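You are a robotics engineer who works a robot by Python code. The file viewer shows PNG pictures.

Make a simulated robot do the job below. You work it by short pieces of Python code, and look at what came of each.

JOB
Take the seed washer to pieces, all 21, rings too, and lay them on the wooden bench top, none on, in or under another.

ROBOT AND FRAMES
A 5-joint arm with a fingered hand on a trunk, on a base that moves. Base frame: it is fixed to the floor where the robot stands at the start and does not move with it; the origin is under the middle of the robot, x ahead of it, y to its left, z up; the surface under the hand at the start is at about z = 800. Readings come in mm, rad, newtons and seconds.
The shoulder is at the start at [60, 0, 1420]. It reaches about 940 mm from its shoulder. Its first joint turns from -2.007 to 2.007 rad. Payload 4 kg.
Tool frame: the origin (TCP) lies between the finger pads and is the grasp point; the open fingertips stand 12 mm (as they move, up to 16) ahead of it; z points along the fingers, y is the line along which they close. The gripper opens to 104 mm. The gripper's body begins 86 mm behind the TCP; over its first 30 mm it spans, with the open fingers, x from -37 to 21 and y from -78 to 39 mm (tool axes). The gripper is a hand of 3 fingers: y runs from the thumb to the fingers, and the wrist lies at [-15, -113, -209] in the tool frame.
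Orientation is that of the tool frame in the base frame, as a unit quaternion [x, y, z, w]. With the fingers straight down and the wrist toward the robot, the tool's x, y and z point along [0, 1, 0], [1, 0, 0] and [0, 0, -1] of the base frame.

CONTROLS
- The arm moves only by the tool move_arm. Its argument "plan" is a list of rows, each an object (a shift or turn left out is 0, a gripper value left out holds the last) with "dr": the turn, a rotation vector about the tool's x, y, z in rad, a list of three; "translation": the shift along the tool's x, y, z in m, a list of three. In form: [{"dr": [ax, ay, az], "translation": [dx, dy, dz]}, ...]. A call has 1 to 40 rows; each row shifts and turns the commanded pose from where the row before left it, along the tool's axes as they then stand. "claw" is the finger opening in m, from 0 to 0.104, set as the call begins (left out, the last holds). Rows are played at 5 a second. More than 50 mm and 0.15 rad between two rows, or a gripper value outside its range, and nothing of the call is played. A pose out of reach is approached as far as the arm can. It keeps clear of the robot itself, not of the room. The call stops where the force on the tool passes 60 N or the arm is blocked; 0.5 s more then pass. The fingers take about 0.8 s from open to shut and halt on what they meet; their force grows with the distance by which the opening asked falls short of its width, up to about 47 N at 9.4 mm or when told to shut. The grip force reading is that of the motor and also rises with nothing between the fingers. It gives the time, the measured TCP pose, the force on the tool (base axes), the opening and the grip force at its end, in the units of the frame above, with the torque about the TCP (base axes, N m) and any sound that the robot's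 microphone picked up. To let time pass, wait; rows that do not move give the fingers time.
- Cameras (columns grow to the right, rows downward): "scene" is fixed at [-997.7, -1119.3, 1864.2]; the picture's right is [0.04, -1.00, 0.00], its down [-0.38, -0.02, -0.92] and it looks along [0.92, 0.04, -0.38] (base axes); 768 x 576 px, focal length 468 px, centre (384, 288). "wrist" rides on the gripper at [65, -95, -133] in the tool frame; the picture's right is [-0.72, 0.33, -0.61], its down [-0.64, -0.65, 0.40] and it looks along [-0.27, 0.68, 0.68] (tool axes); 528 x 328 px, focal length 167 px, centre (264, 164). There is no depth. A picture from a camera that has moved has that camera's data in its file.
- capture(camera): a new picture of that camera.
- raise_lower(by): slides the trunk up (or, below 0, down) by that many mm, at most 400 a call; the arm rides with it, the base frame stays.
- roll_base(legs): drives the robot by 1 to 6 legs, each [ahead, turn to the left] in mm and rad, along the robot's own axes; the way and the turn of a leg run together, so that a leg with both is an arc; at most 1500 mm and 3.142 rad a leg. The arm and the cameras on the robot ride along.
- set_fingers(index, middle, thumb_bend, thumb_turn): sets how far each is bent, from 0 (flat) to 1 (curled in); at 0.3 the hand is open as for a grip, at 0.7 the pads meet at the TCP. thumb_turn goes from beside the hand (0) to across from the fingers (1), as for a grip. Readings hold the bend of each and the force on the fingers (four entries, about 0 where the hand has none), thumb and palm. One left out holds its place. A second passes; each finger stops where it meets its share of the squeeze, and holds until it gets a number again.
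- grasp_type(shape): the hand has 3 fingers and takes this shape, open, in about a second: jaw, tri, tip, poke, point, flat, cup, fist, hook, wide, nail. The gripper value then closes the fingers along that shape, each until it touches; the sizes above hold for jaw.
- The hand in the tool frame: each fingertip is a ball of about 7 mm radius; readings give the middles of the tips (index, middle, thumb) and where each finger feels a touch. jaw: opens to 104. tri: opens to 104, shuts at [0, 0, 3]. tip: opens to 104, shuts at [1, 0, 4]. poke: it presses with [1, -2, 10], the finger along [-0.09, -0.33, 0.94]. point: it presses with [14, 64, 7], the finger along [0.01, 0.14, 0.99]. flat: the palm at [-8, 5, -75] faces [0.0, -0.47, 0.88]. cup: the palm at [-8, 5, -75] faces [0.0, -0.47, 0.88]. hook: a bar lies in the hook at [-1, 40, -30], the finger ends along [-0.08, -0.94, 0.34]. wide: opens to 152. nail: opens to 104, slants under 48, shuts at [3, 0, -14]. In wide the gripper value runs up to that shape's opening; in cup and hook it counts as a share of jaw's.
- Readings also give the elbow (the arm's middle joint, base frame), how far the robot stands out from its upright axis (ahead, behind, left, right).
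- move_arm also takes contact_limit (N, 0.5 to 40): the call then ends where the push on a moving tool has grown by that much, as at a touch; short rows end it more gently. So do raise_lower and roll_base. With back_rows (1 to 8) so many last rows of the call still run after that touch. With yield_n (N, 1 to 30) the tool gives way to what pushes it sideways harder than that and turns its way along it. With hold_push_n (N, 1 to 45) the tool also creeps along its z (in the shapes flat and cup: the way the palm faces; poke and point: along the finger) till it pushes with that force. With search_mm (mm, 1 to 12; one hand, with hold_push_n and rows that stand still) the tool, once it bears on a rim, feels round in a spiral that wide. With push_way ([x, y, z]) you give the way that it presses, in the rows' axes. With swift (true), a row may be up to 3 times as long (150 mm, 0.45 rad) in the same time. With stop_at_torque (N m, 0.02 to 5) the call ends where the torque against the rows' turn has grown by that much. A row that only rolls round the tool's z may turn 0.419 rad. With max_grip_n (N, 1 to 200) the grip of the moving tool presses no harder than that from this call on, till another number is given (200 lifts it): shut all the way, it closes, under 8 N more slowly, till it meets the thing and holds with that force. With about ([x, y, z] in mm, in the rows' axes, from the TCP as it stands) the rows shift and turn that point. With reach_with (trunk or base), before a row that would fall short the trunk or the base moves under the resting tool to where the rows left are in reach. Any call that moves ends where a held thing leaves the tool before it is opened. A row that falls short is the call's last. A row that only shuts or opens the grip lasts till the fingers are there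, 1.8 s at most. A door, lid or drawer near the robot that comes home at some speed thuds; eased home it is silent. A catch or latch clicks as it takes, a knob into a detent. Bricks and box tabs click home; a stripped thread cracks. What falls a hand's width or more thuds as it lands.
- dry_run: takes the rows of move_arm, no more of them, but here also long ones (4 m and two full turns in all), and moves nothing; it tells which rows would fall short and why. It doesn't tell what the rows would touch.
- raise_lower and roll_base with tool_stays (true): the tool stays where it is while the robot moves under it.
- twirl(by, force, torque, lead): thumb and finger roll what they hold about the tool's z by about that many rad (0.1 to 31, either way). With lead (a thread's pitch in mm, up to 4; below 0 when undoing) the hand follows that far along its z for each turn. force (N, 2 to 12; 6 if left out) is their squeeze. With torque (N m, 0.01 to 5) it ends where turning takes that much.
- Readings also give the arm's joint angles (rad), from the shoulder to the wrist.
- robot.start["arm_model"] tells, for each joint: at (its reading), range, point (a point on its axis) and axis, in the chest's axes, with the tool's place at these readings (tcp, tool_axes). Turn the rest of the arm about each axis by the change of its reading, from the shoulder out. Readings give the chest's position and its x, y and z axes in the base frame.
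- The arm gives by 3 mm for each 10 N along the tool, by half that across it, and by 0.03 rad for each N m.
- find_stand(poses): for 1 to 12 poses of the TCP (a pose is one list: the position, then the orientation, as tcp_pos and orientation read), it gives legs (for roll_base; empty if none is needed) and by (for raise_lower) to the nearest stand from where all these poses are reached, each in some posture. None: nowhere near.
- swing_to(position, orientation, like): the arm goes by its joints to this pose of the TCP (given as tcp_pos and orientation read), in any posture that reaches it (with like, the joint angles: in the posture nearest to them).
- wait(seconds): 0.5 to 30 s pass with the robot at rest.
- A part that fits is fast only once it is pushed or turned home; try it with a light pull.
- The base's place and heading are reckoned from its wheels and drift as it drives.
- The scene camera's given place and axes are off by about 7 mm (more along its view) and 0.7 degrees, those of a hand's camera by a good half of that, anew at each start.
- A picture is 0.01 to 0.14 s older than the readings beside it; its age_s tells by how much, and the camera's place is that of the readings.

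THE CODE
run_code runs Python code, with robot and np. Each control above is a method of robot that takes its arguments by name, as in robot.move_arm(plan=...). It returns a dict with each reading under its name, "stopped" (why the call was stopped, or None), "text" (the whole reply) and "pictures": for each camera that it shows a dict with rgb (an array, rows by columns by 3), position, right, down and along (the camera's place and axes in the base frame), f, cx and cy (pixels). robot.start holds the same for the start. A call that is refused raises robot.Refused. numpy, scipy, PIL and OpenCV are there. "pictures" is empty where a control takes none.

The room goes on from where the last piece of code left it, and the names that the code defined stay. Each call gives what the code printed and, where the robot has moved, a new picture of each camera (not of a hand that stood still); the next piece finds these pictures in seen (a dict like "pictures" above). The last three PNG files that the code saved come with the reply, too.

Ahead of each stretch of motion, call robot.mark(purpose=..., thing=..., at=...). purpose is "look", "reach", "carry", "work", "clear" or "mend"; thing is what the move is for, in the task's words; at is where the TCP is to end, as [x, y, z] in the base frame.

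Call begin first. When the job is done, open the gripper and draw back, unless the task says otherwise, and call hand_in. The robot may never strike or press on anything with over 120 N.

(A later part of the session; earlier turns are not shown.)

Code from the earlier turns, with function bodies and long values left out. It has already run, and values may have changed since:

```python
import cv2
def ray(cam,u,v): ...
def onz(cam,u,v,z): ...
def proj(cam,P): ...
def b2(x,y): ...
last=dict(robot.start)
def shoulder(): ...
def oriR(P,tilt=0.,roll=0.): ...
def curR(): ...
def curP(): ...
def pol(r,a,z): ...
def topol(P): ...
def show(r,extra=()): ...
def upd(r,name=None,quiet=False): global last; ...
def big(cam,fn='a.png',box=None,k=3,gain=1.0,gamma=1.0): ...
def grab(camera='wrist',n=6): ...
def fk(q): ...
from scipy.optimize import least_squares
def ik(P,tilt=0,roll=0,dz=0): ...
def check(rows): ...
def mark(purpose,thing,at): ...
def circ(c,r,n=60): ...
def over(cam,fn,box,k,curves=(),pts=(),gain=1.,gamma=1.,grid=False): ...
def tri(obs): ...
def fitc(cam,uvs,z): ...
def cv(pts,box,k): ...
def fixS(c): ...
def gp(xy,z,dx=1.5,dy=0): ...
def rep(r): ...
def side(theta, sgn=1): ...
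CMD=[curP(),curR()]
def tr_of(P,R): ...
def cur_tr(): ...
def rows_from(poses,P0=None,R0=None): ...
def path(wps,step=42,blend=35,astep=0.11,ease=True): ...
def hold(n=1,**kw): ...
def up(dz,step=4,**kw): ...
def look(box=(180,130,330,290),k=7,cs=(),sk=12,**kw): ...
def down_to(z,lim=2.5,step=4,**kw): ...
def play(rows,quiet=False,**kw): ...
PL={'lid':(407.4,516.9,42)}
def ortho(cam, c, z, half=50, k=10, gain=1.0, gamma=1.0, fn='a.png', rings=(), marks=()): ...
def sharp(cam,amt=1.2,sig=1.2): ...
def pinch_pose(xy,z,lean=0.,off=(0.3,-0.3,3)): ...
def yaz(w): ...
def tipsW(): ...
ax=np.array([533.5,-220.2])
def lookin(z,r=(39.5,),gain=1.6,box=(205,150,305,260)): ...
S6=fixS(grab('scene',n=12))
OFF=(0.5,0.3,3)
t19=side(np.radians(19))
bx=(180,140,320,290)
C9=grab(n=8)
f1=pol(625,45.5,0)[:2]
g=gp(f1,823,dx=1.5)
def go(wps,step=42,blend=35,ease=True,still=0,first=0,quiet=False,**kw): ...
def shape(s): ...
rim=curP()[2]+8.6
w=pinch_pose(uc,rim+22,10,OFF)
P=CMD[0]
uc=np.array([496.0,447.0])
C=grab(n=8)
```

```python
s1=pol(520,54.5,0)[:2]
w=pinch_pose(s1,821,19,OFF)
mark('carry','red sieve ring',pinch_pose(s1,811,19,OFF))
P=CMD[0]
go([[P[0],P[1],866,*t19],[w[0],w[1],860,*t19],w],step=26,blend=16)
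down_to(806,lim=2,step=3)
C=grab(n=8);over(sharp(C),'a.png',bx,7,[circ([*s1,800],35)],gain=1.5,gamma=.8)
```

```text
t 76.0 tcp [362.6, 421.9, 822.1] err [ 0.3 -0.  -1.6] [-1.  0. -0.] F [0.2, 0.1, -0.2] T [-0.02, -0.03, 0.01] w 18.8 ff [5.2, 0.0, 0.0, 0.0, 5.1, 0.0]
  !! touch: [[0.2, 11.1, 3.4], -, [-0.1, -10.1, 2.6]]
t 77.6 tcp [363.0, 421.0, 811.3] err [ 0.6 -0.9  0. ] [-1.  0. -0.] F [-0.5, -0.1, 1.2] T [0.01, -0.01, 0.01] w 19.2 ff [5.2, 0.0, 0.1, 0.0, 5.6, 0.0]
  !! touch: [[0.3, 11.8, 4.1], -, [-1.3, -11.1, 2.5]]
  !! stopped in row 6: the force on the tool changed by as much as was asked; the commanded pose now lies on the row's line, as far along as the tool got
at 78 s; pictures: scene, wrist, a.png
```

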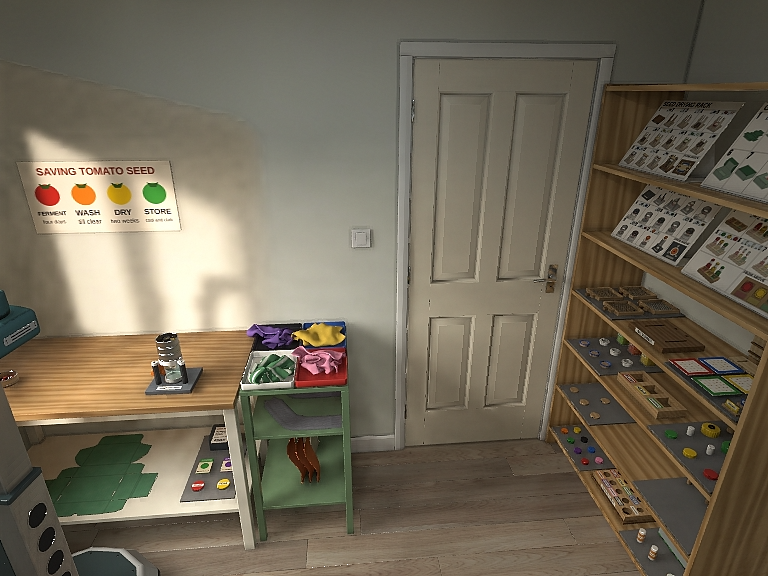

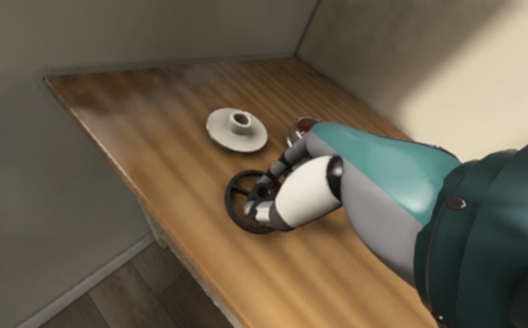

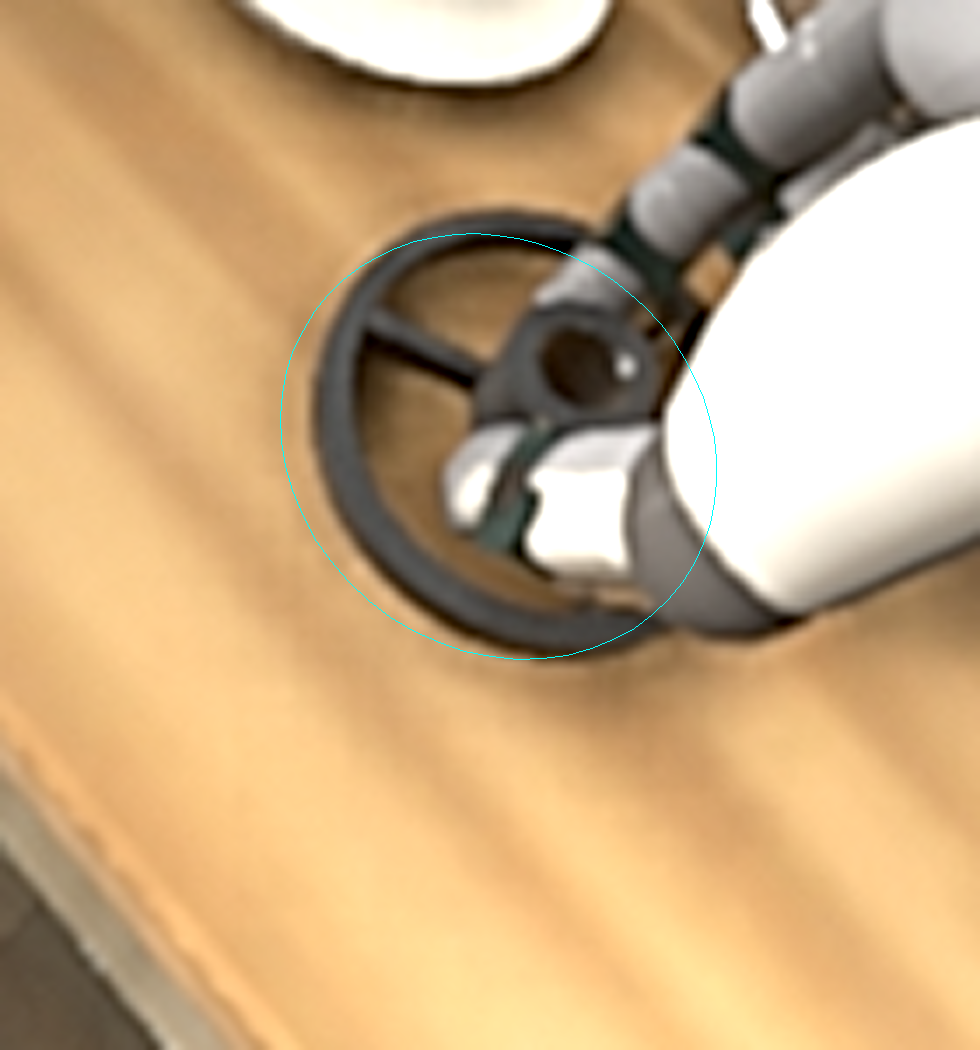

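```python
PL['ring red']=(363,422.5,36)
mark('clear','red sieve ring',CMD[0]+[0,0,30])
hold(1,claw=0.027)
P=CMD[0];w=pinch_pose(uc,rim+13,19,OFF)
mark('reach','red sieve mesh',pinch_pose(uc,rim-7.5,19,OFF))
go([[P[0],P[1],858,*t19],[w[0],w[1],w[2]+14,*t19],w],step=30,blend=20)
def blob(cam,xy,z,col,R=9):
    # centre of the coloured post's top, seen from above at height z
    k=10;n=int(2*R*k);i,j=np.mgrid[0:n,0:n]
    P=np.stack([xy[0]+R-(i+.5)/k,xy[1]+R-(j+.5)/k,np.full(i.shape,z,float)],-1)
    uv=(proj(cam,P)-0.5).astype(np.float32);a=cv2.remap(cam['rgb'].astype(np.float32),uv[...,0],uv[...,1],cv2.INTER_CUBIC)
    sc=a@np.array(col,np.float32);m=sc>0.6*sc.max()
    return P[m].mean(0)[:2],np.sqrt(m.sum()/np.pi)/k
C=grab(n=8)
ortho(sharp(C),uc,rim-3.5,half=45,gain=2,gamma=.8,fn='a.png',rings=(5.5,),marks=[(*t[:2],7) for t in tipsW()[::2]],k=10)
print(tipsW())
```

```text
t 78.4 tcp [363.1, 421.1, 811.3] err [ 0.7 -0.8  0. ] [-1.  0. -0.] F [0.2, -0.5, 0.2] T [0.02, -0.04, -0.01] w 25.6 ff [0.1, 0.0, 0.0, 0.0, 0.6, 0.0]
  !! mean force: [0.3, 0.27, 0.8]
  !! touch: [-, -, [-5.6, -21.1, 11.4]]
t 80.6 tcp [496.4, 446.4, 847.0] err [0.2 0.9 0.6] [ 1. -2.  4.] F [0.7, -0.7, -0.4] T [-0.02, -0.01, 0.01] w 28.8 ff [0.0, 0.1, 0.1, 0.0, 0.0, 0.0]
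[array([515.41, 455.35, 842.04]), array([500.08, 422.67, 889.74]), array([475.62, 440.09, 844.24])]
at 81 s; pictures: scene, wrist, a.png
```

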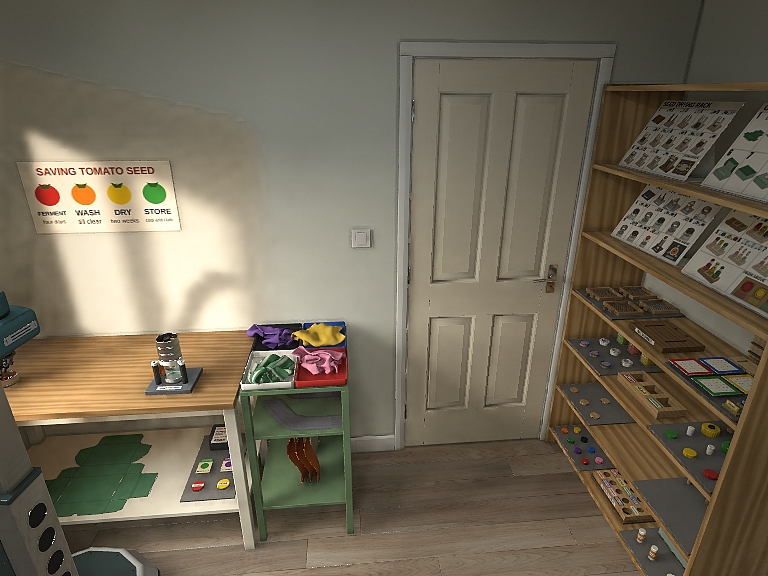

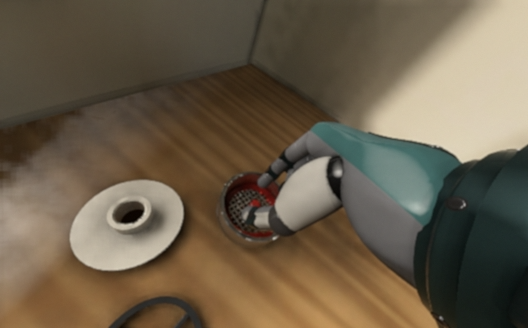

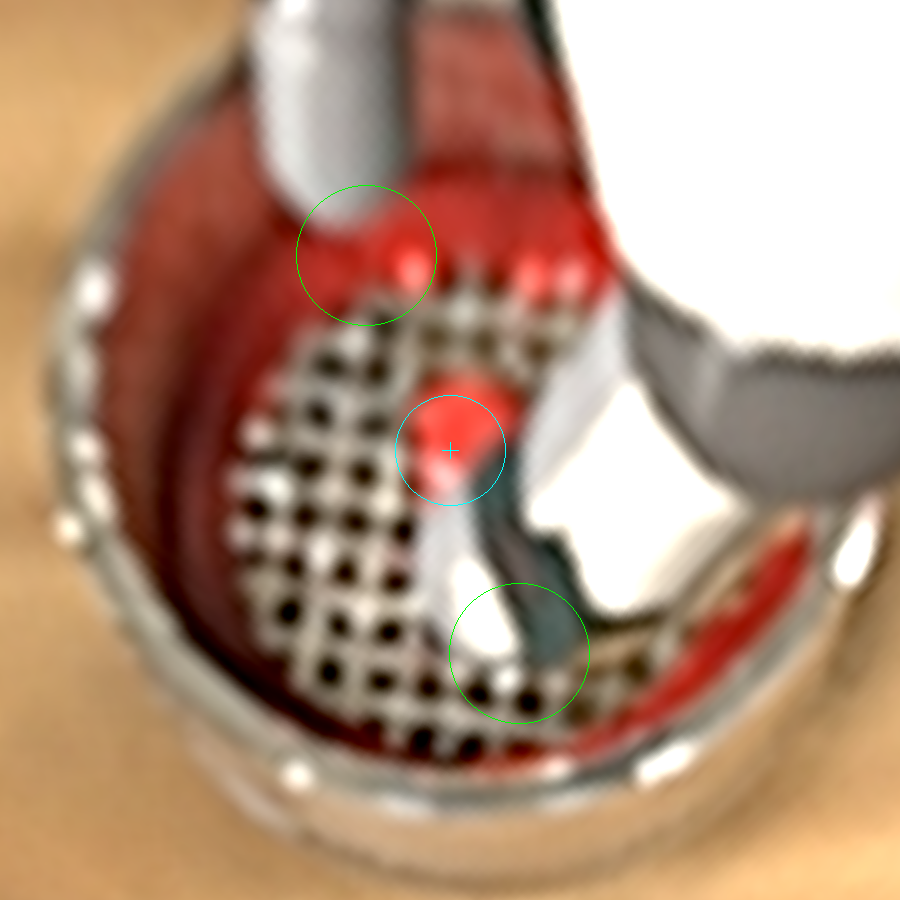

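```python
uc=np.array([497.4,445.9])
go([pinch_pose(uc,rim-7.6,19,(0.2,0,3))],step=4,ease=False,contact_limit=2.5,claw=0.02)
C=grab(n=8)
ortho(sharp(C),uc,rim-3,half=30,gain=2,gamma=.8,fn='a.png',rings=(5.5,),marks=[(*t[:2],7) for t in tipsW()[::2]],k=14)
print(tipsW(),blob(C,uc,rim-3,(1,-.6,-.6)))
```

```text
t 82.2 tcp [498.2, 444.5, 827.3] err [ 0.4 -0.3  1.4] [ 2. -3.  2.] F [-0.7, -0.2, -0.1] T [-0.01, 0.01, 0.0] w 17.5 ff [0.0, 0.0, 0.0, 0.0, 0.0, 0.1]
[array([513.8 , 452.04, 823.58]), array([502.9 , 420.75, 868.21]), array([481.01, 439.47, 823.55])] (array([495.05, 445.2 ]), np.float64(5.756945835202576))
at 82 s; pictures: scene, wrist, a.png
```

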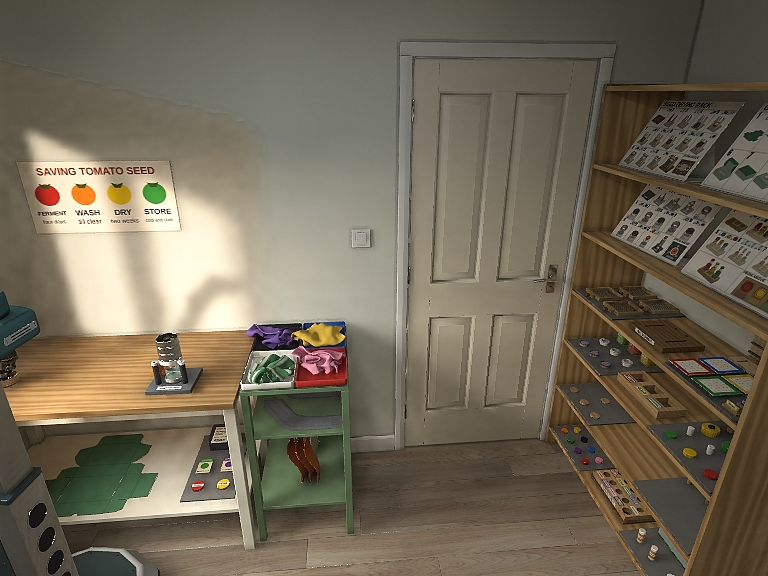

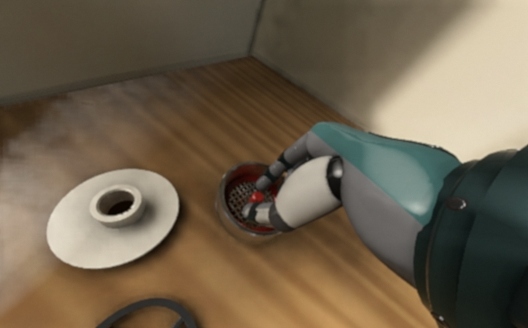

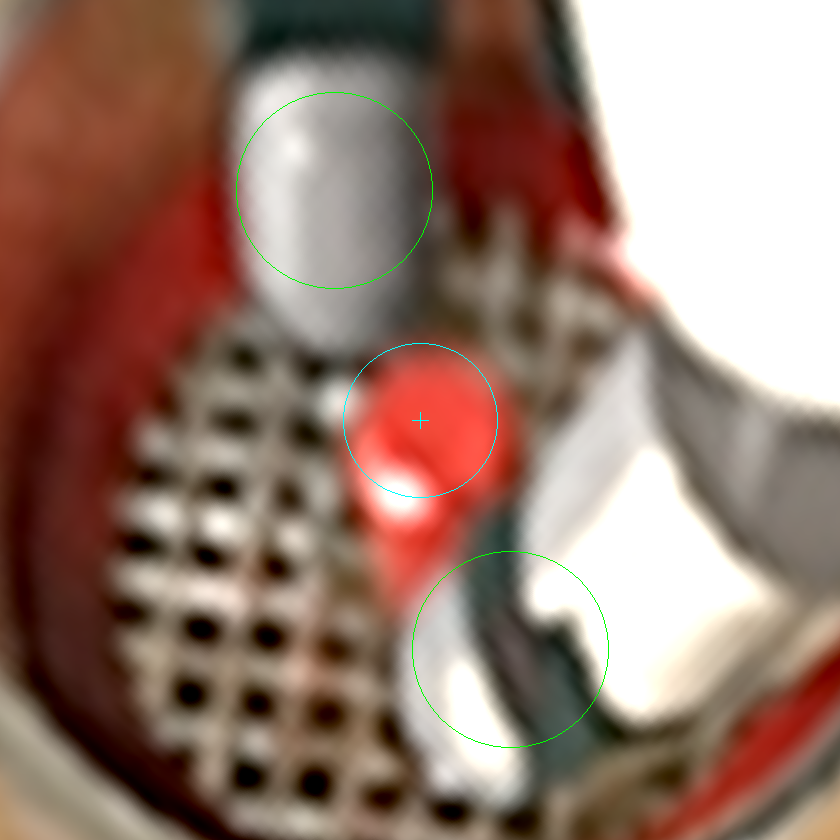

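```python
go([[*(CMD[0]+[0.2,-0.6,-1.3]),*t19]],claw=0,max_grip_n=5,still=3)
if min(last['finger forces'][0],last['finger forces'][4])<3: hold(1,claw=0)
mark('work','red sieve mesh',CMD[0]+[0,0,14])
up(14,step=3.5,contact_limit=4)
C=grab(n=8);over(sharp(C),'a.png',bx,7,[circ([*uc,rim],39.5)],gain=1.5,gamma=.8)
```

```text
t 83.5 tcp [498.6, 443.9, 825.4] err [ 0.6 -0.3  0.8] [ 1. -5.  2.] F [0.1, 0.1, 1.2] T [-0.03, 0.05, -0.01] w 7.3 ff [4.8, 0.0, 0.0, 0.0, 5.6, 0.0]
  !! mean force: [0.3, 0.08, 0.34]
  !! touch: [[0.2, 6.2, 4.2], -, [-0.9, -6.8, 4.5]]
t 84.7 tcp [498.6, 443.0, 840.2] err [ 0.6 -1.2  1.6] [ 2. -6.  2.] F [-0.4, 0.3, -0.2] T [0.04, -0.02, -0.01] w 6.7 ff [4.9, 0.1, 0.0, 0.0, 5.2, 0.0]
  !! touch: [[-0.7, 5.9, 3.8], -, [0.2, -5.5, 4.3]]
at 85 s; pictures: scene, wrist, a.png
```

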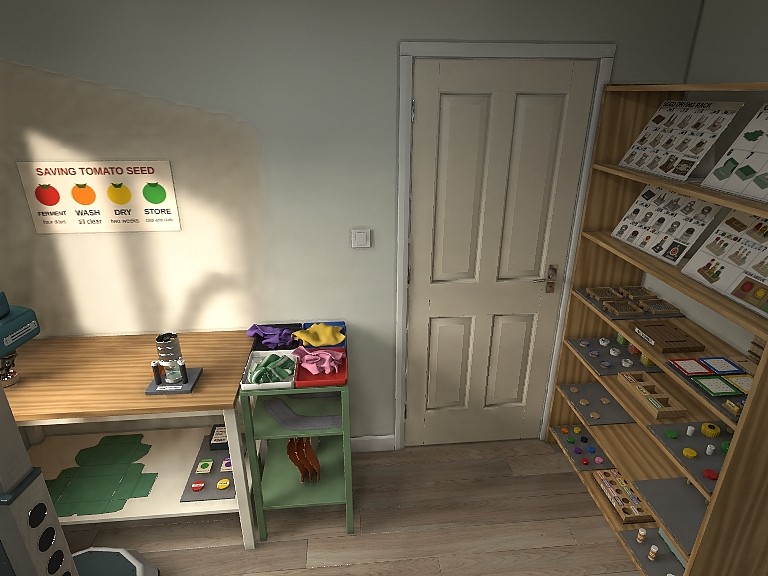

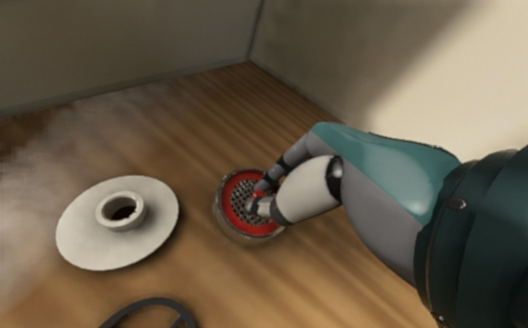

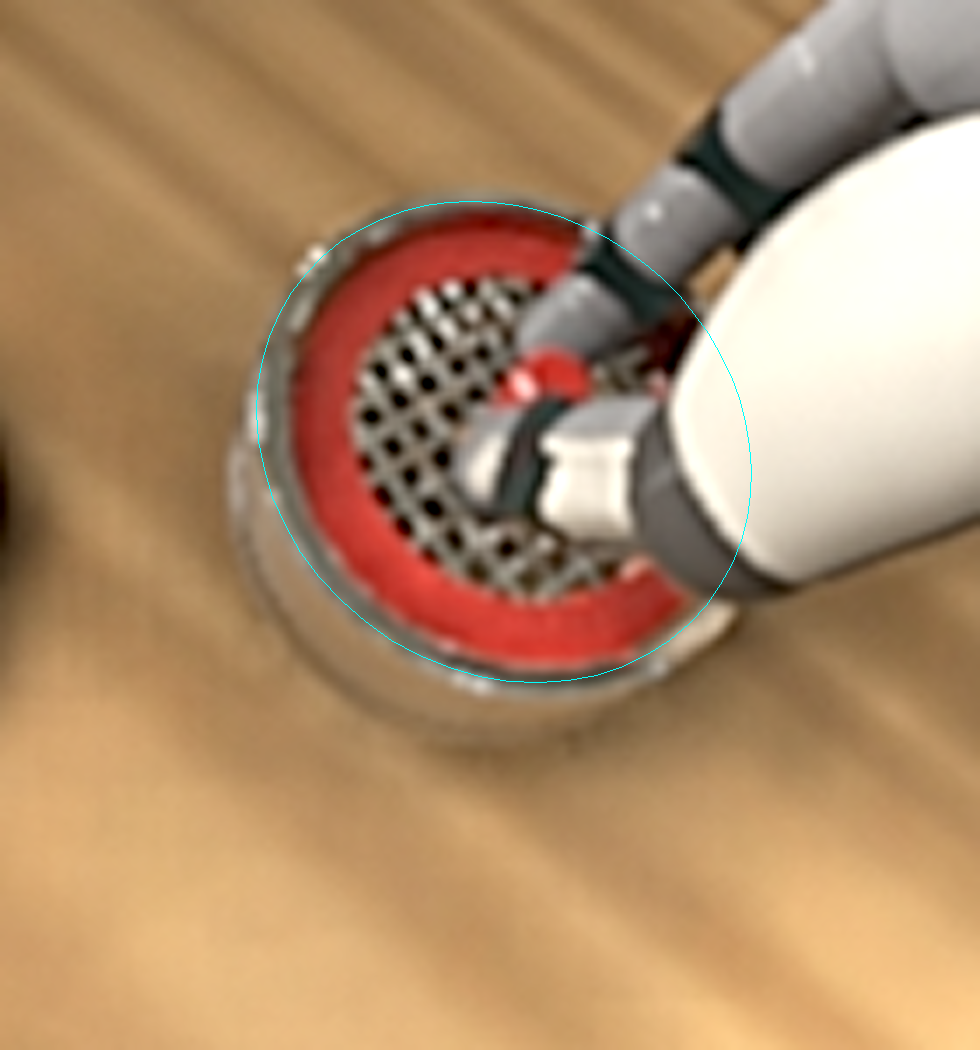

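```python
s2=pol(520,43,0)[:2]
w=pinch_pose(s2,822,19,OFF)
mark('carry','red sieve mesh',pinch_pose(s2,812,19,OFF))
P=CMD[0]
go([[P[0],P[1],870,*t19],[w[0],w[1],866,*t19],w],step=24,blend=16)
down_to(806,lim=2,step=3)
C=grab(n=4);over(sharp(C),'b.png',bx,5,[circ([*s2,800],35)],gain=1.5,gamma=.8)
print(last['gripper_width'],last['finger forces'])
```

```text
t 86.9 tcp [440.0, 351.3, 825.3] err [-0.4 -2.1  0.6] [-7.  6. -3.] F [-0.2, -0.2, -1.0] T [-0.04, -0.03, 0.01] w 6.7 ff [4.8, 0.0, 0.0, 0.0, 5.0, 0.0]
  !! touch: [[0.0, 6.0, 4.3], -, [-0.4, -6.8, 3.4]]
t 88.5 tcp [439.9, 352.9, 817.1] err [-0.3  0.6  0. ] [-1.  1.  0.] F [0.6, 0.9, 1.0] T [0.02, 0.01, -0.05] w 6.8 ff [5.1, 0.1, 0.0, 0.0, 5.6, 0.0]
  !! touch: [[-0.2, 6.2, 3.8], -, [-0.5, -6.3, 3.1]]
  !! stopped in row 5: the force on the tool changed by as much as was asked; the commanded pose now lies on the row's line, as far along as the tool got
6.8 [5.1, 0.1, 0.0, 0.0, 5.6, 0.0]
at 88 s; pictures: scene, wrist, b.png
```

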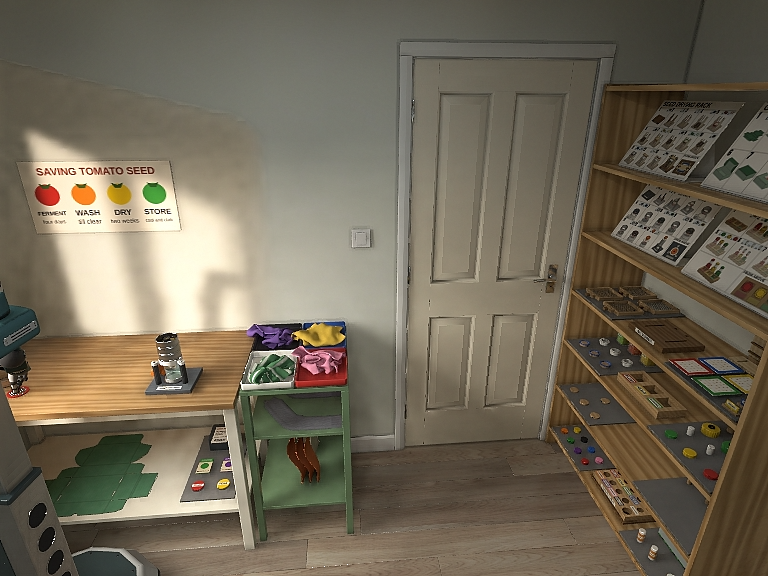

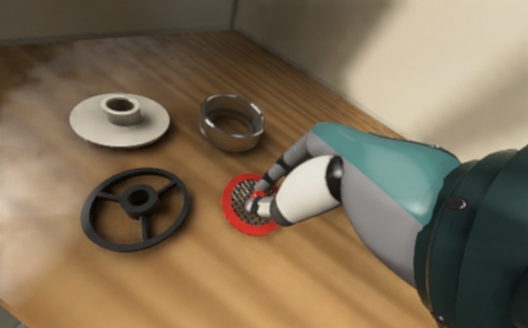

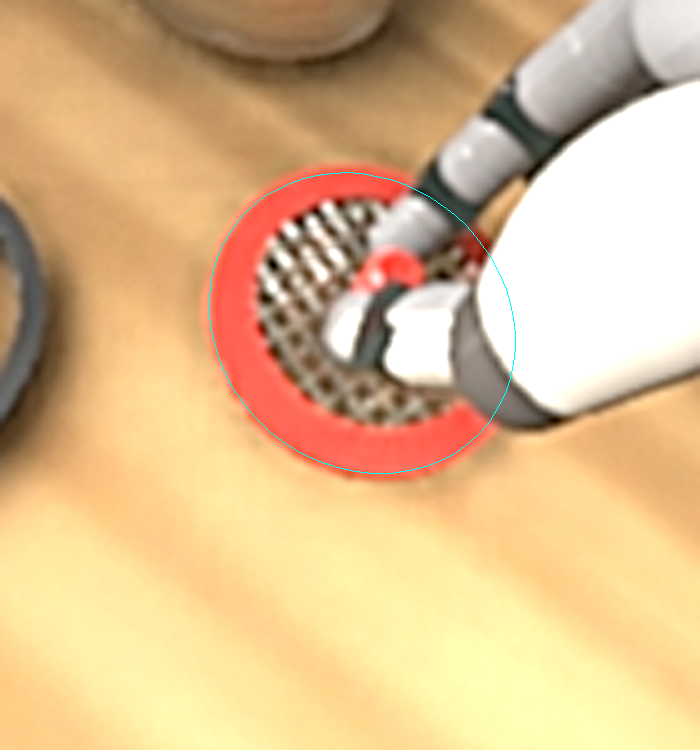

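```python
PL['mesh red']=(440,354,36)
mark('clear','red sieve mesh',CMD[0]+[0,0,40])
hold(1,claw=0.027)
P=CMD[0];rimT=1003
mark('reach','second sieve frame',gp(ax,rimT-8.6))
go([[P[0],P[1],870,*t19],[*pol(515,15,980),*(t19*0.5)],pol(520,-10,1045),gp(ax,rimT+30)],blend=50,claw=0.06)
shape('jaw')
C=grab(n=8)
ortho(sharp(C),ax,rimT,gain=2,gamma=.8,fn='a.png',rings=(39.5,35.5,12),k=9)
S=fixS(grab('scene'));over(S,'b.png',(135,290,215,400),9,[circ([*ax,rimT],39.5),circ([*ax,rimT-28],39.5),circ([*ax,rimT-56],39.5),circ([*ax,rimT-84],39.5)])
```

```text
t 89.8 tcp [440.1, 353.0, 817.0] err [-0.1  0.7 -0.1] [-1.  1.  0.] F [0.5, -0.7, 0.0] T [0.0, -0.02, 0.0] w 29.0 ff [0.3, 0.0, 0.0, 0.0, 0.1, 0.1]
  !! mean force: [-0.27, -0.05, 0.72]
t 94.3 tcp [532.7, -217.7, 1031.8] err [-1.5  1.2 -1.2] [ 1. -2.  1.] F [0.8, -0.2, 0.3] T [0.02, -0.02, 0.0] w 59.6 ff [0.1, 0.0, 0.0, 0.0, 0.1, 0.0]
at 97 s; pictures: scene, wrist, a.png, b.png
```

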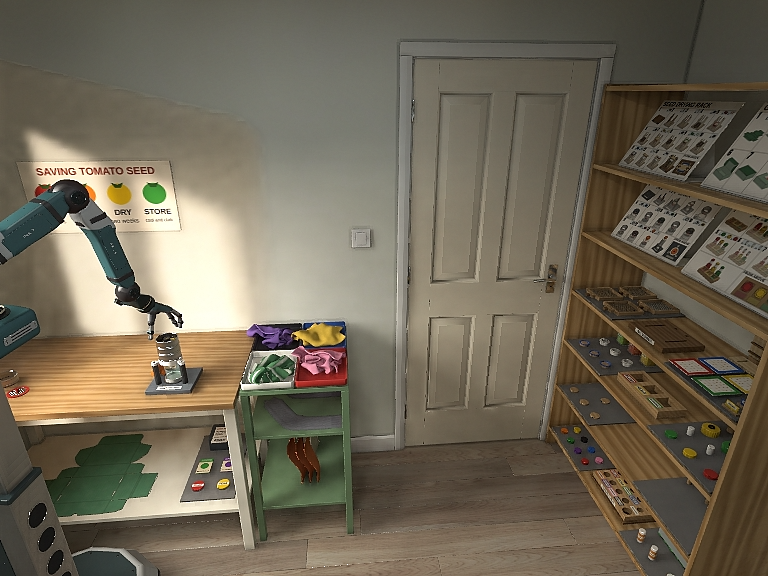

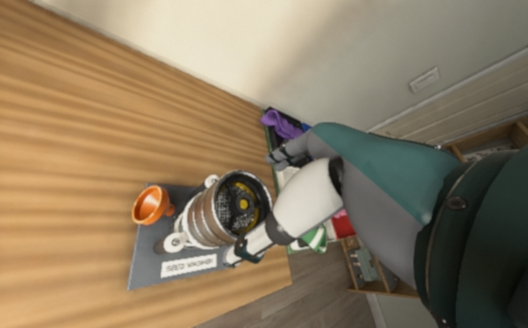

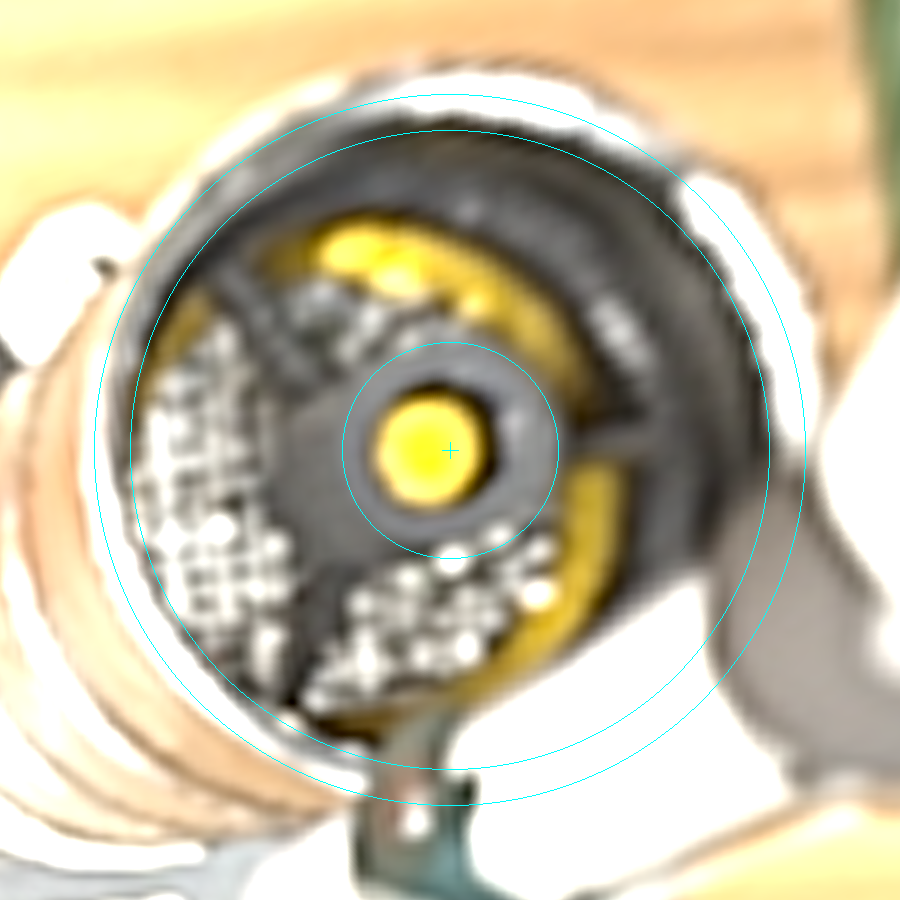

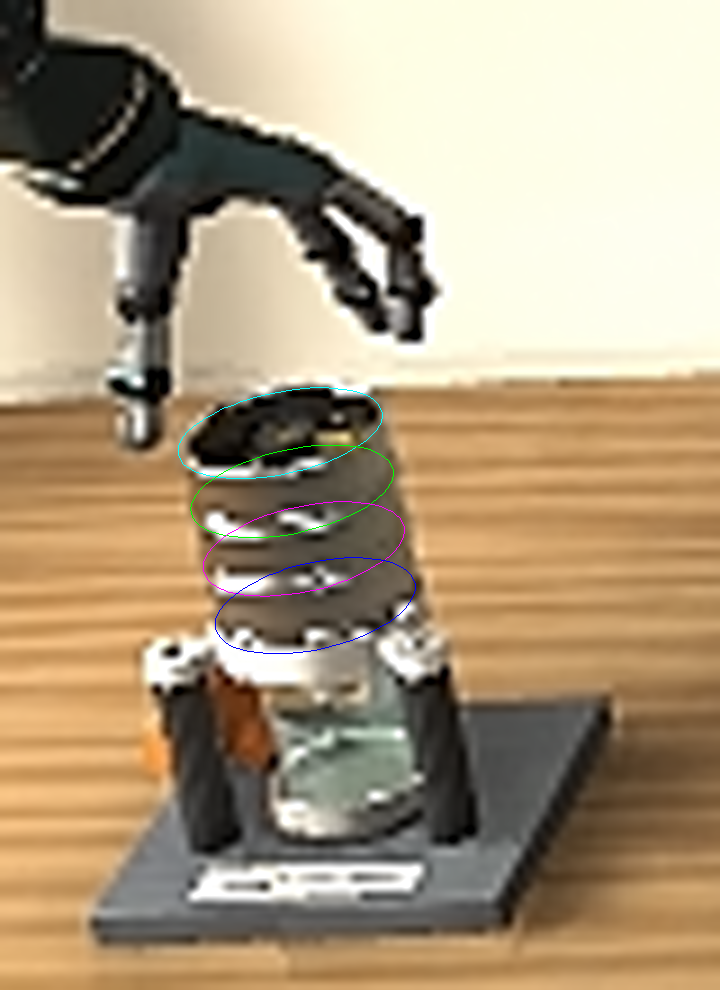

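```python
def take_frame(name,rimT):
    g=gp(ax,rimT-8.6,dx=1.3)
    go([g],step=16,claw=0.098)
    hold(1,claw=0,max_grip_n=22)
    mark('work',name,g+[0,0,10])
    up(10,step=3.5,contact_limit=5)
rimT=1005
take_frame('second sieve frame',rimT)
C,S=look(box=bx,cs=[circ([*ax,rimT-26],39.5)],gain=1.3,gamma=.8)
```

```text
t 100.2 tcp [534.8, -219.9, 995.3] err [ 0.7 -0.9 -1.1] [-2. -1. -2.] F [0.0, 0.0, 0.5] T [0.0, 0.01, -0.01] w 98.5 ff [0.1, 0.0, 0.0, 0.0, 0.1, 0.0]
t 101.3 tcp [535.1, -220.1, 995.5] err [ 1.  -1.1 -0.9] [-2. -1. -2.] F [0.6, -0.8, 0.8] T [0.0, 0.0, -0.05] w 85.0 ff [0.1, 1.0, 0.1, 0.0, 0.5, 0.0]
  !! mean force: [0.39, -0.06, -0.13]
  !! touch: [-, [-9.4, 37.0, 3.9], [0.5, -42.9, -2.2]]
t 102.2 tcp [533.2, -220.4, 1006.4] err [-0.9 -1.4  0. ] [-2. -1. -2.] F [-1.0, 0.1, -1.7] T [0.02, 0.01, 0.01] w 76.4 ff [9.3, 8.3, 0.0, 0.0, 17.1, 0.0]
  !! touch: [[6.4, 42.7, -3.9], [-9.7, 41.6, 6.5], [0.5, -38.0, 4.3]]
at 102 s; pictures: scene, wrist, a.png, b.png
```

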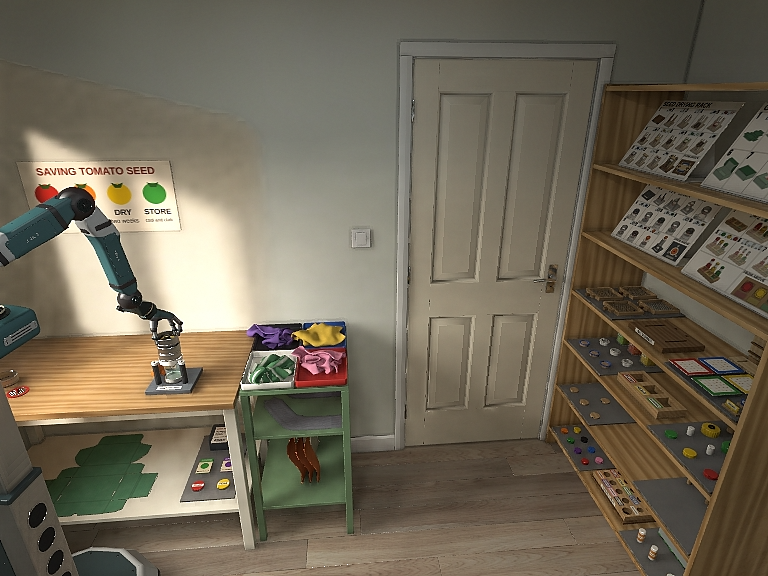

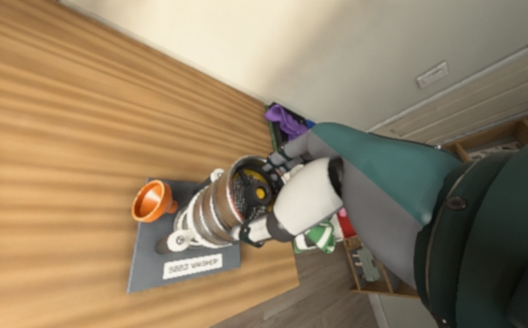

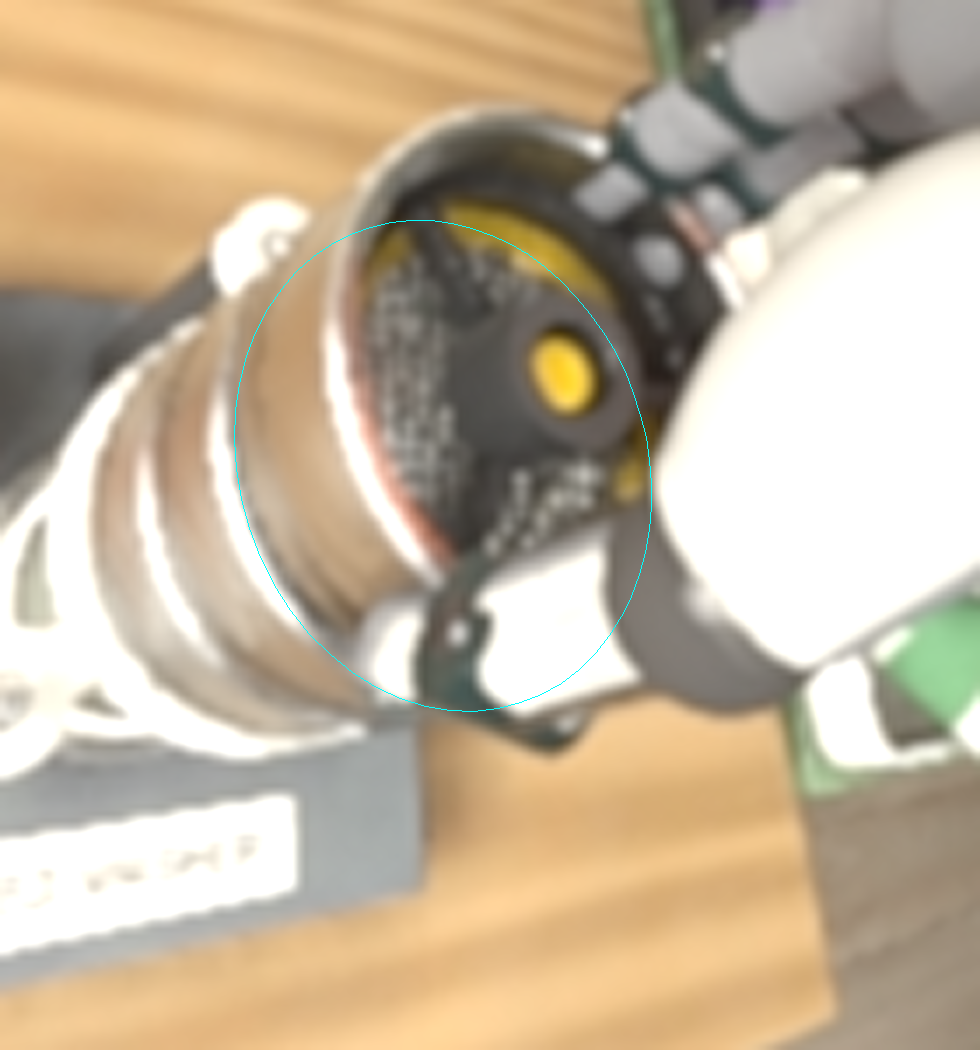

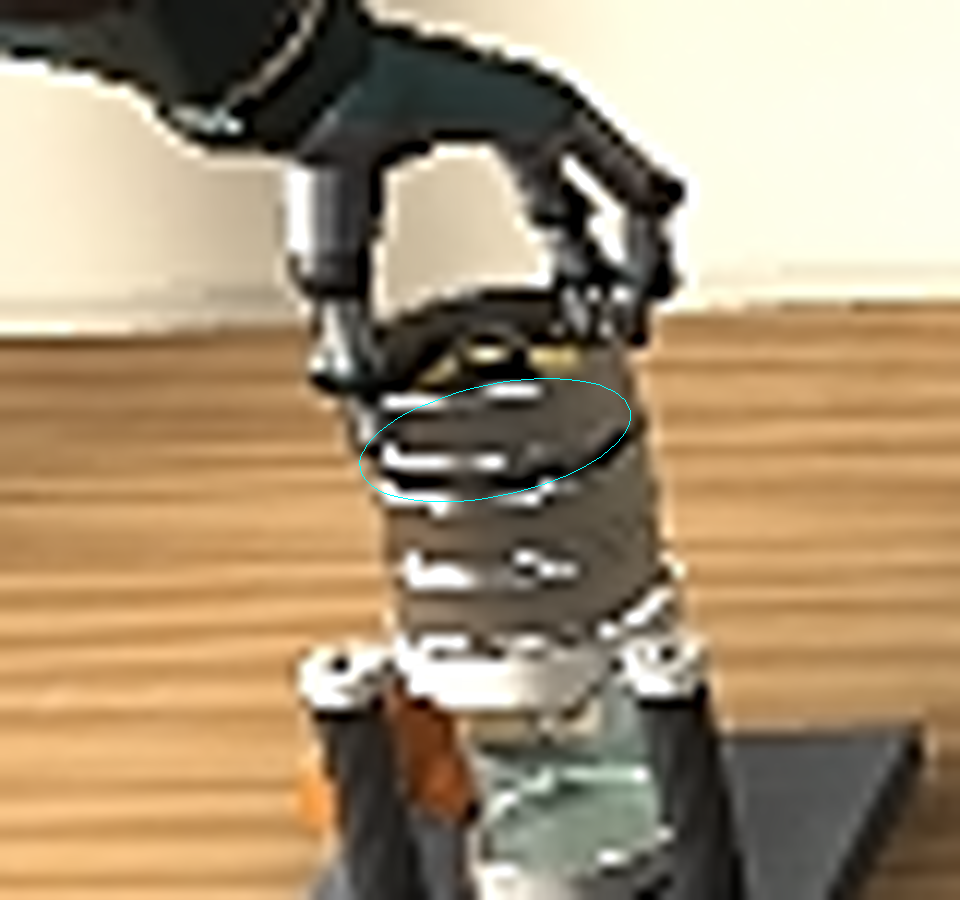

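```python
print(last['fingertips'],last['bend'],last['grip_force'])
C=grab(n=12)
tp=[curP()+curR()@np.array(t) for t in last['fingertips']]
cc=curP()+curR()@np.array([-1.2,1,-9.5])
over(sharp(C),'a.png',(205,140,315,260),9,[circ(cc,39.5)],pts=tp,gain=1.3,gamma=.8)
over(sharp(C9),'b.png',(205,140,315,260),9,gain=1.6,gamma=.8)
```

```text
[[5.8, 43.5, 5.7], [-11.3, 41.9, 4.1], [1.0, -40.0, 3.7]] [0.4, 0.43, 0.43, 0.99] 21.8
at 102 s; pictures: a.png, b.png
```

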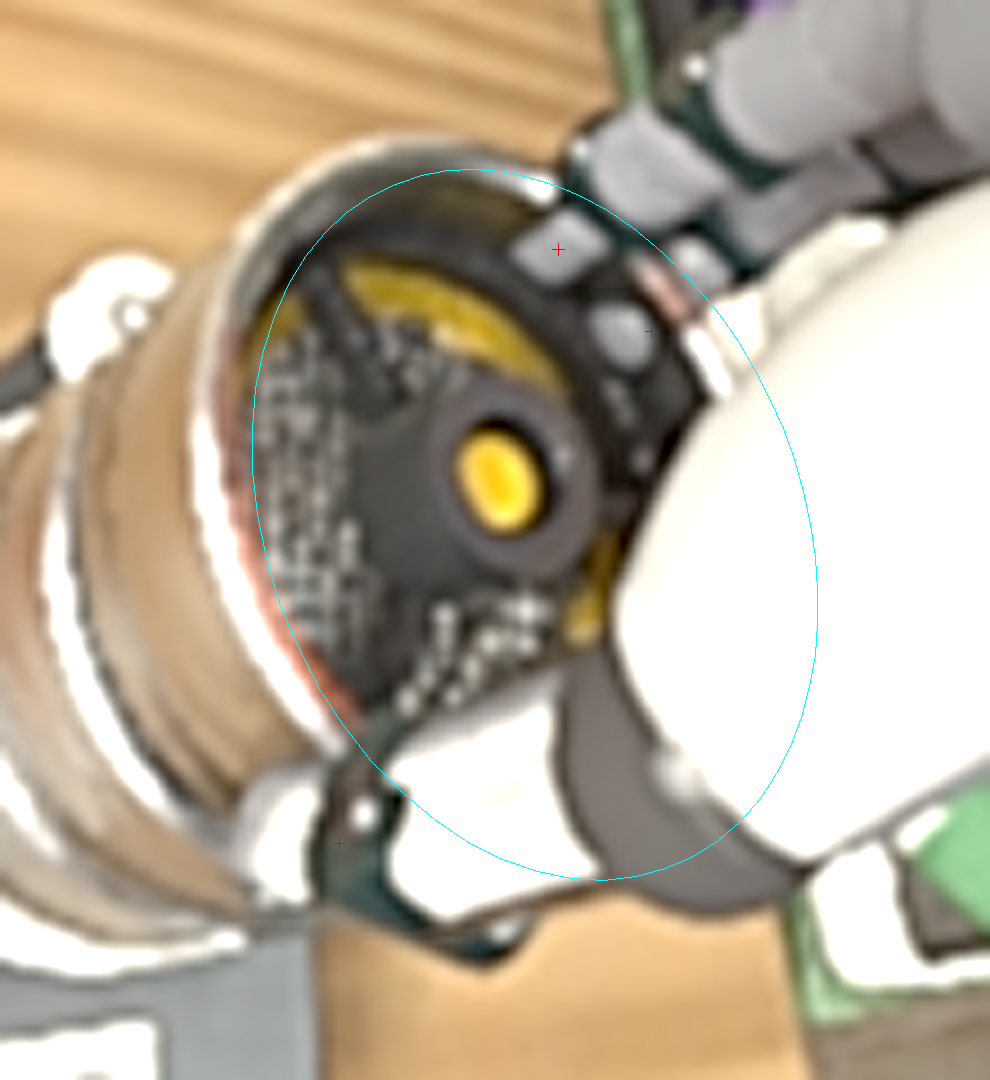

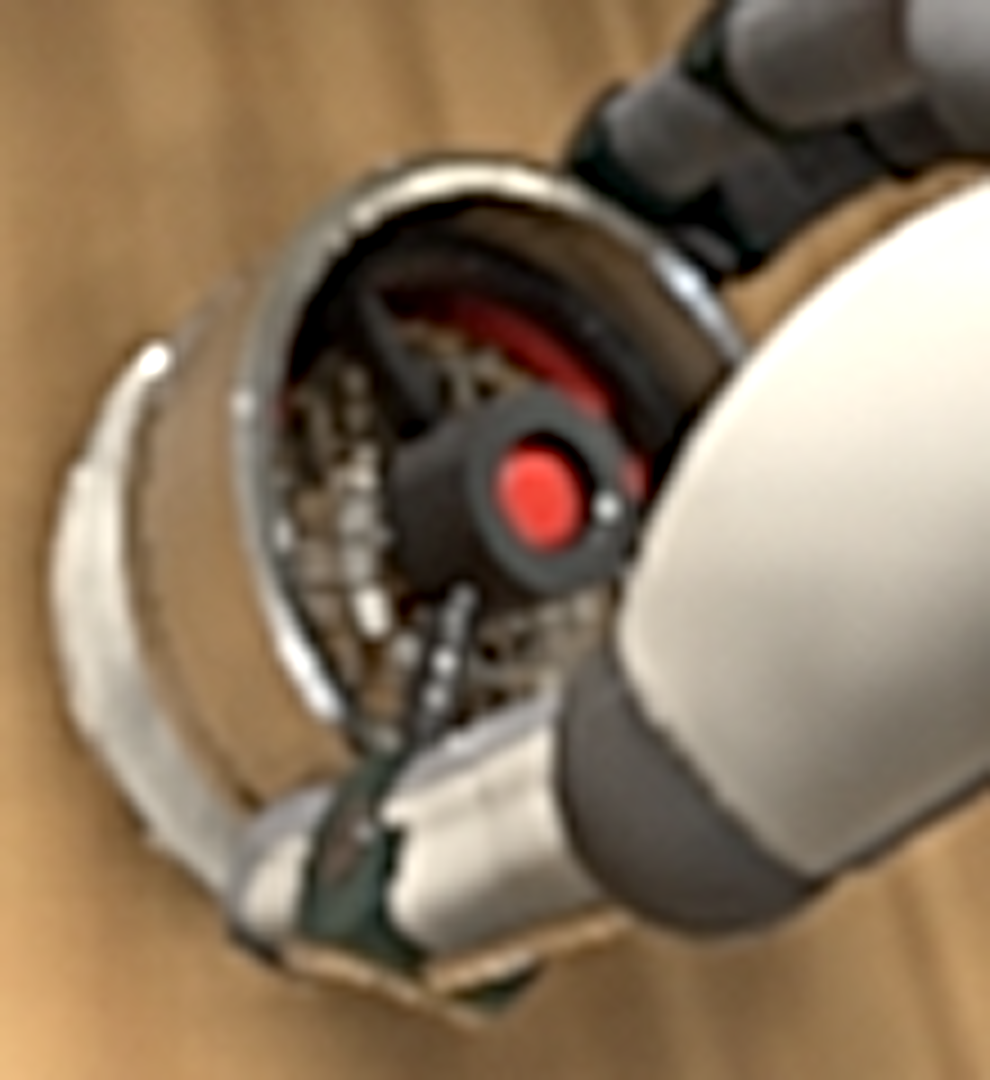

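```python
r=upd(robot.wait(seconds=0.6));rep(r);print(last['fingertips'])
C=grab(n=12)
over(sharp(C),'a.png',(205,140,315,260),9,[circ(cc,39.5)],pts=tipsW(),gain=1.3,gamma=.8)
```

```text
{'stopped': None, 'tcp_pos': [533.7, -220.8, 1006.6], 'contact_force': [0.6, -0.2, -1.0], 'ft_torque': [0.02, -0.03, -0.02], 'gripper_width': 76.4, 'grip_force': 22.5, 'finger forces': [9.3, 8.2, 0.0, 0.0, 17.1, 0.0]}
  !! mean force: [-0.07, -0.04, -0.79]
  !! touch: [[5.7, 41.3, -3.8], [-10.2, 41.1, 6.2], [1.3, -37.5, 4.0]]
[[5.8, 43.5, 5.7], [-11.3, 41.9, 4.1], [1.0, -40.0, 3.7]]
at 103 s; pictures: scene, wrist, a.png
```

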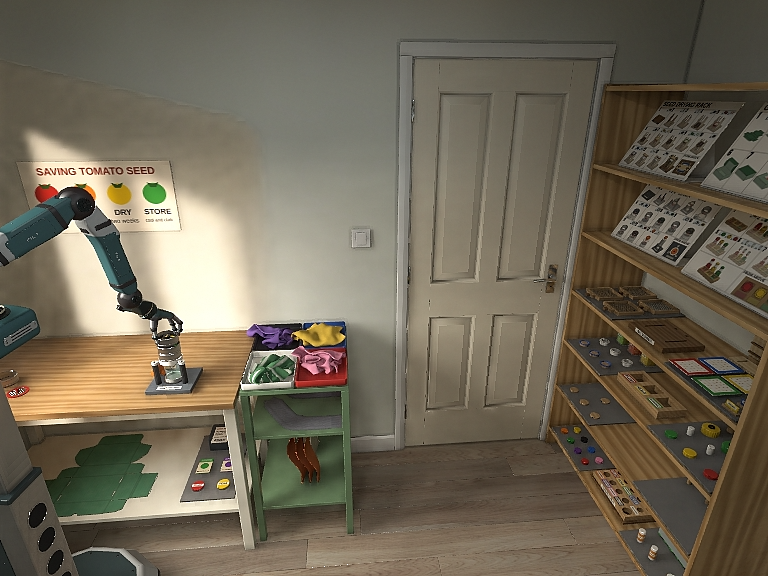

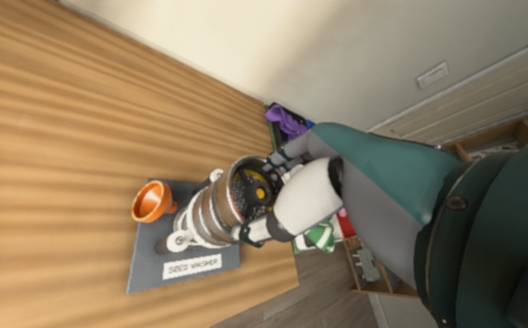

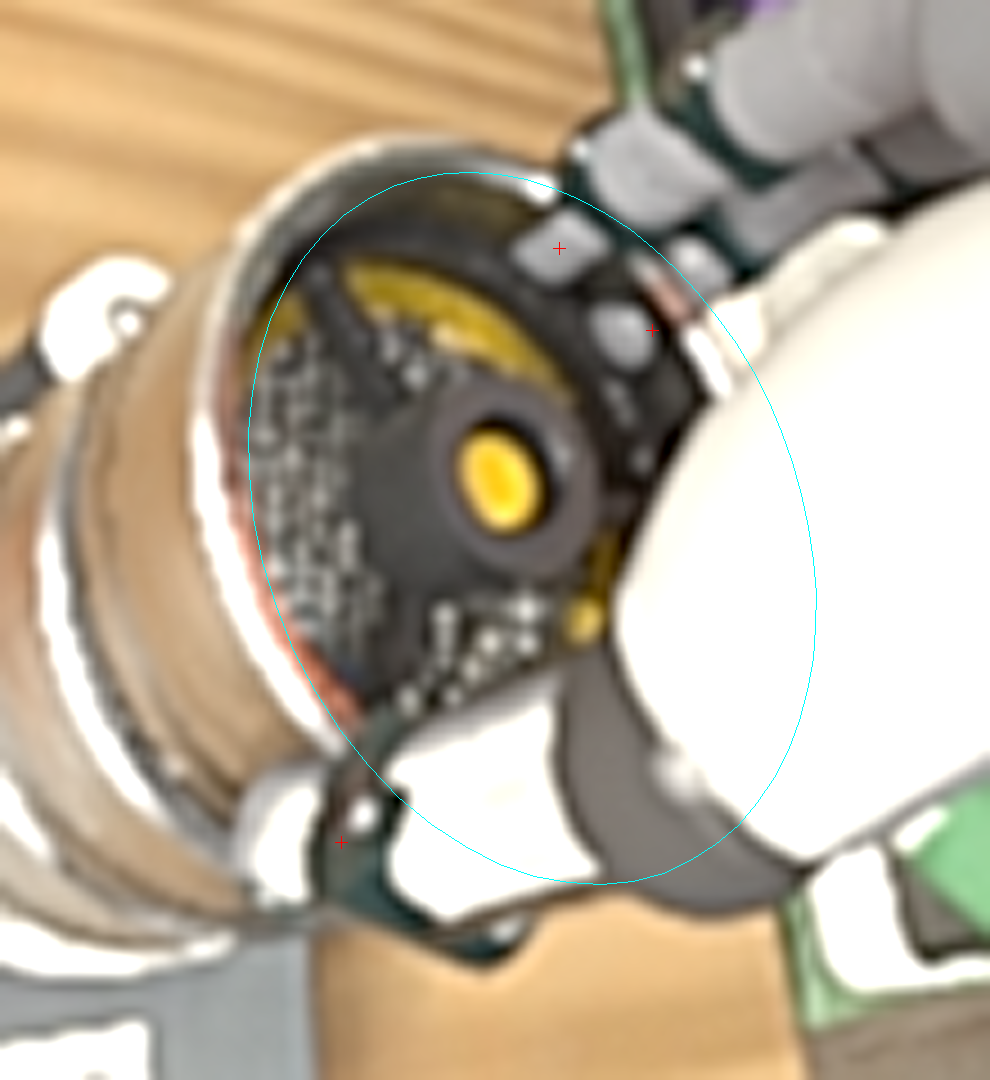

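```python
def fit3(cam,uvs,r,c0,tilt=True,w=0.02):
    def f(x):
        n=np.array([x[3],x[4],1.]);n/=np.linalg.norm(n);res=[]
        for u,v in uvs:
            d=ray(cam,u,v);t=(x[:3]-cam['position'])@n/(d@n);res.append(np.linalg.norm(cam['position']+t*d-x[:3])-r)
        return np.r_[res,x[3:]*(1/w if not tilt else 1)*(50 if not tilt else 1)]
    s=least_squares(f,np.r_[c0,0,0]);return s.x,np.abs(s.fun[:-2]).max()
B2=(205,140,315,260)
pp=cv([(400,145),(310,180),(248,240),(208,350),(203,450),(222,555),(268,665),(325,740),(490,160),(545,190),(675,300),(718,378)],B2,9)
for tl in (True,False):
    x,e=fit3(C,pp,38,cc,tl);print(x,e,curR().T@(x[:3]-curP()))
pp9=cv([(470,175),(370,205),(290,280),(248,380),(250,490),(280,630),(330,710),(560,195),(680,275),(730,345)],B2,9)
Ct=dict(C9);
for tl in (True,False):
    x,e=fit3(C9,pp9,38,[405,517,847],tl);print('ref',x,e)
```

```text
[ 532.64 -212.09 1020.86    0.03   -0.04] 0.6827082565709404 [  7.3   -4.82 -14.28]
[ 536.08 -215.2  1015.22   -0.     -0.  ] 0.797722589087904 [ 6.07 -0.36 -8.63]
ref [406.49 518.15 842.86  -0.05  -0.05] 0.484125533566818
ref [401.26 514.25 850.84  -0.    -0.  ] 0.5317030234981104
at 103 s; pictures: none, as the robot has not moved
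```

```python
Sn=fixS(grab('scene',n=8))
a=np.concatenate([S['rgb'][320:400,135:215]*0+S6['rgb'][320:400,135:215],Sn['rgb'][320:400,135:215]],1)
big(a,'a.png',k=9)
d=np.abs(S6['rgb'][320:400,135:215]-Sn['rgb'][320:400,135:215]);big(d*3,'b.png',k=9)
pl=np.array([[447.1,-145.7,815],[469.8,-313.5,815],[628,-292,815],[605,-124,815],[447.1,-145.7,815]])
over(sharp(C),'c.png',(120,140,320,310),6,[pl,circ([*ax,979],40),circ([*ax,953],40),circ([*ax,927],42)],gain=1.1,gamma=1)
```

```text
at 103 s; pictures: a.png, b.png, c.png
```

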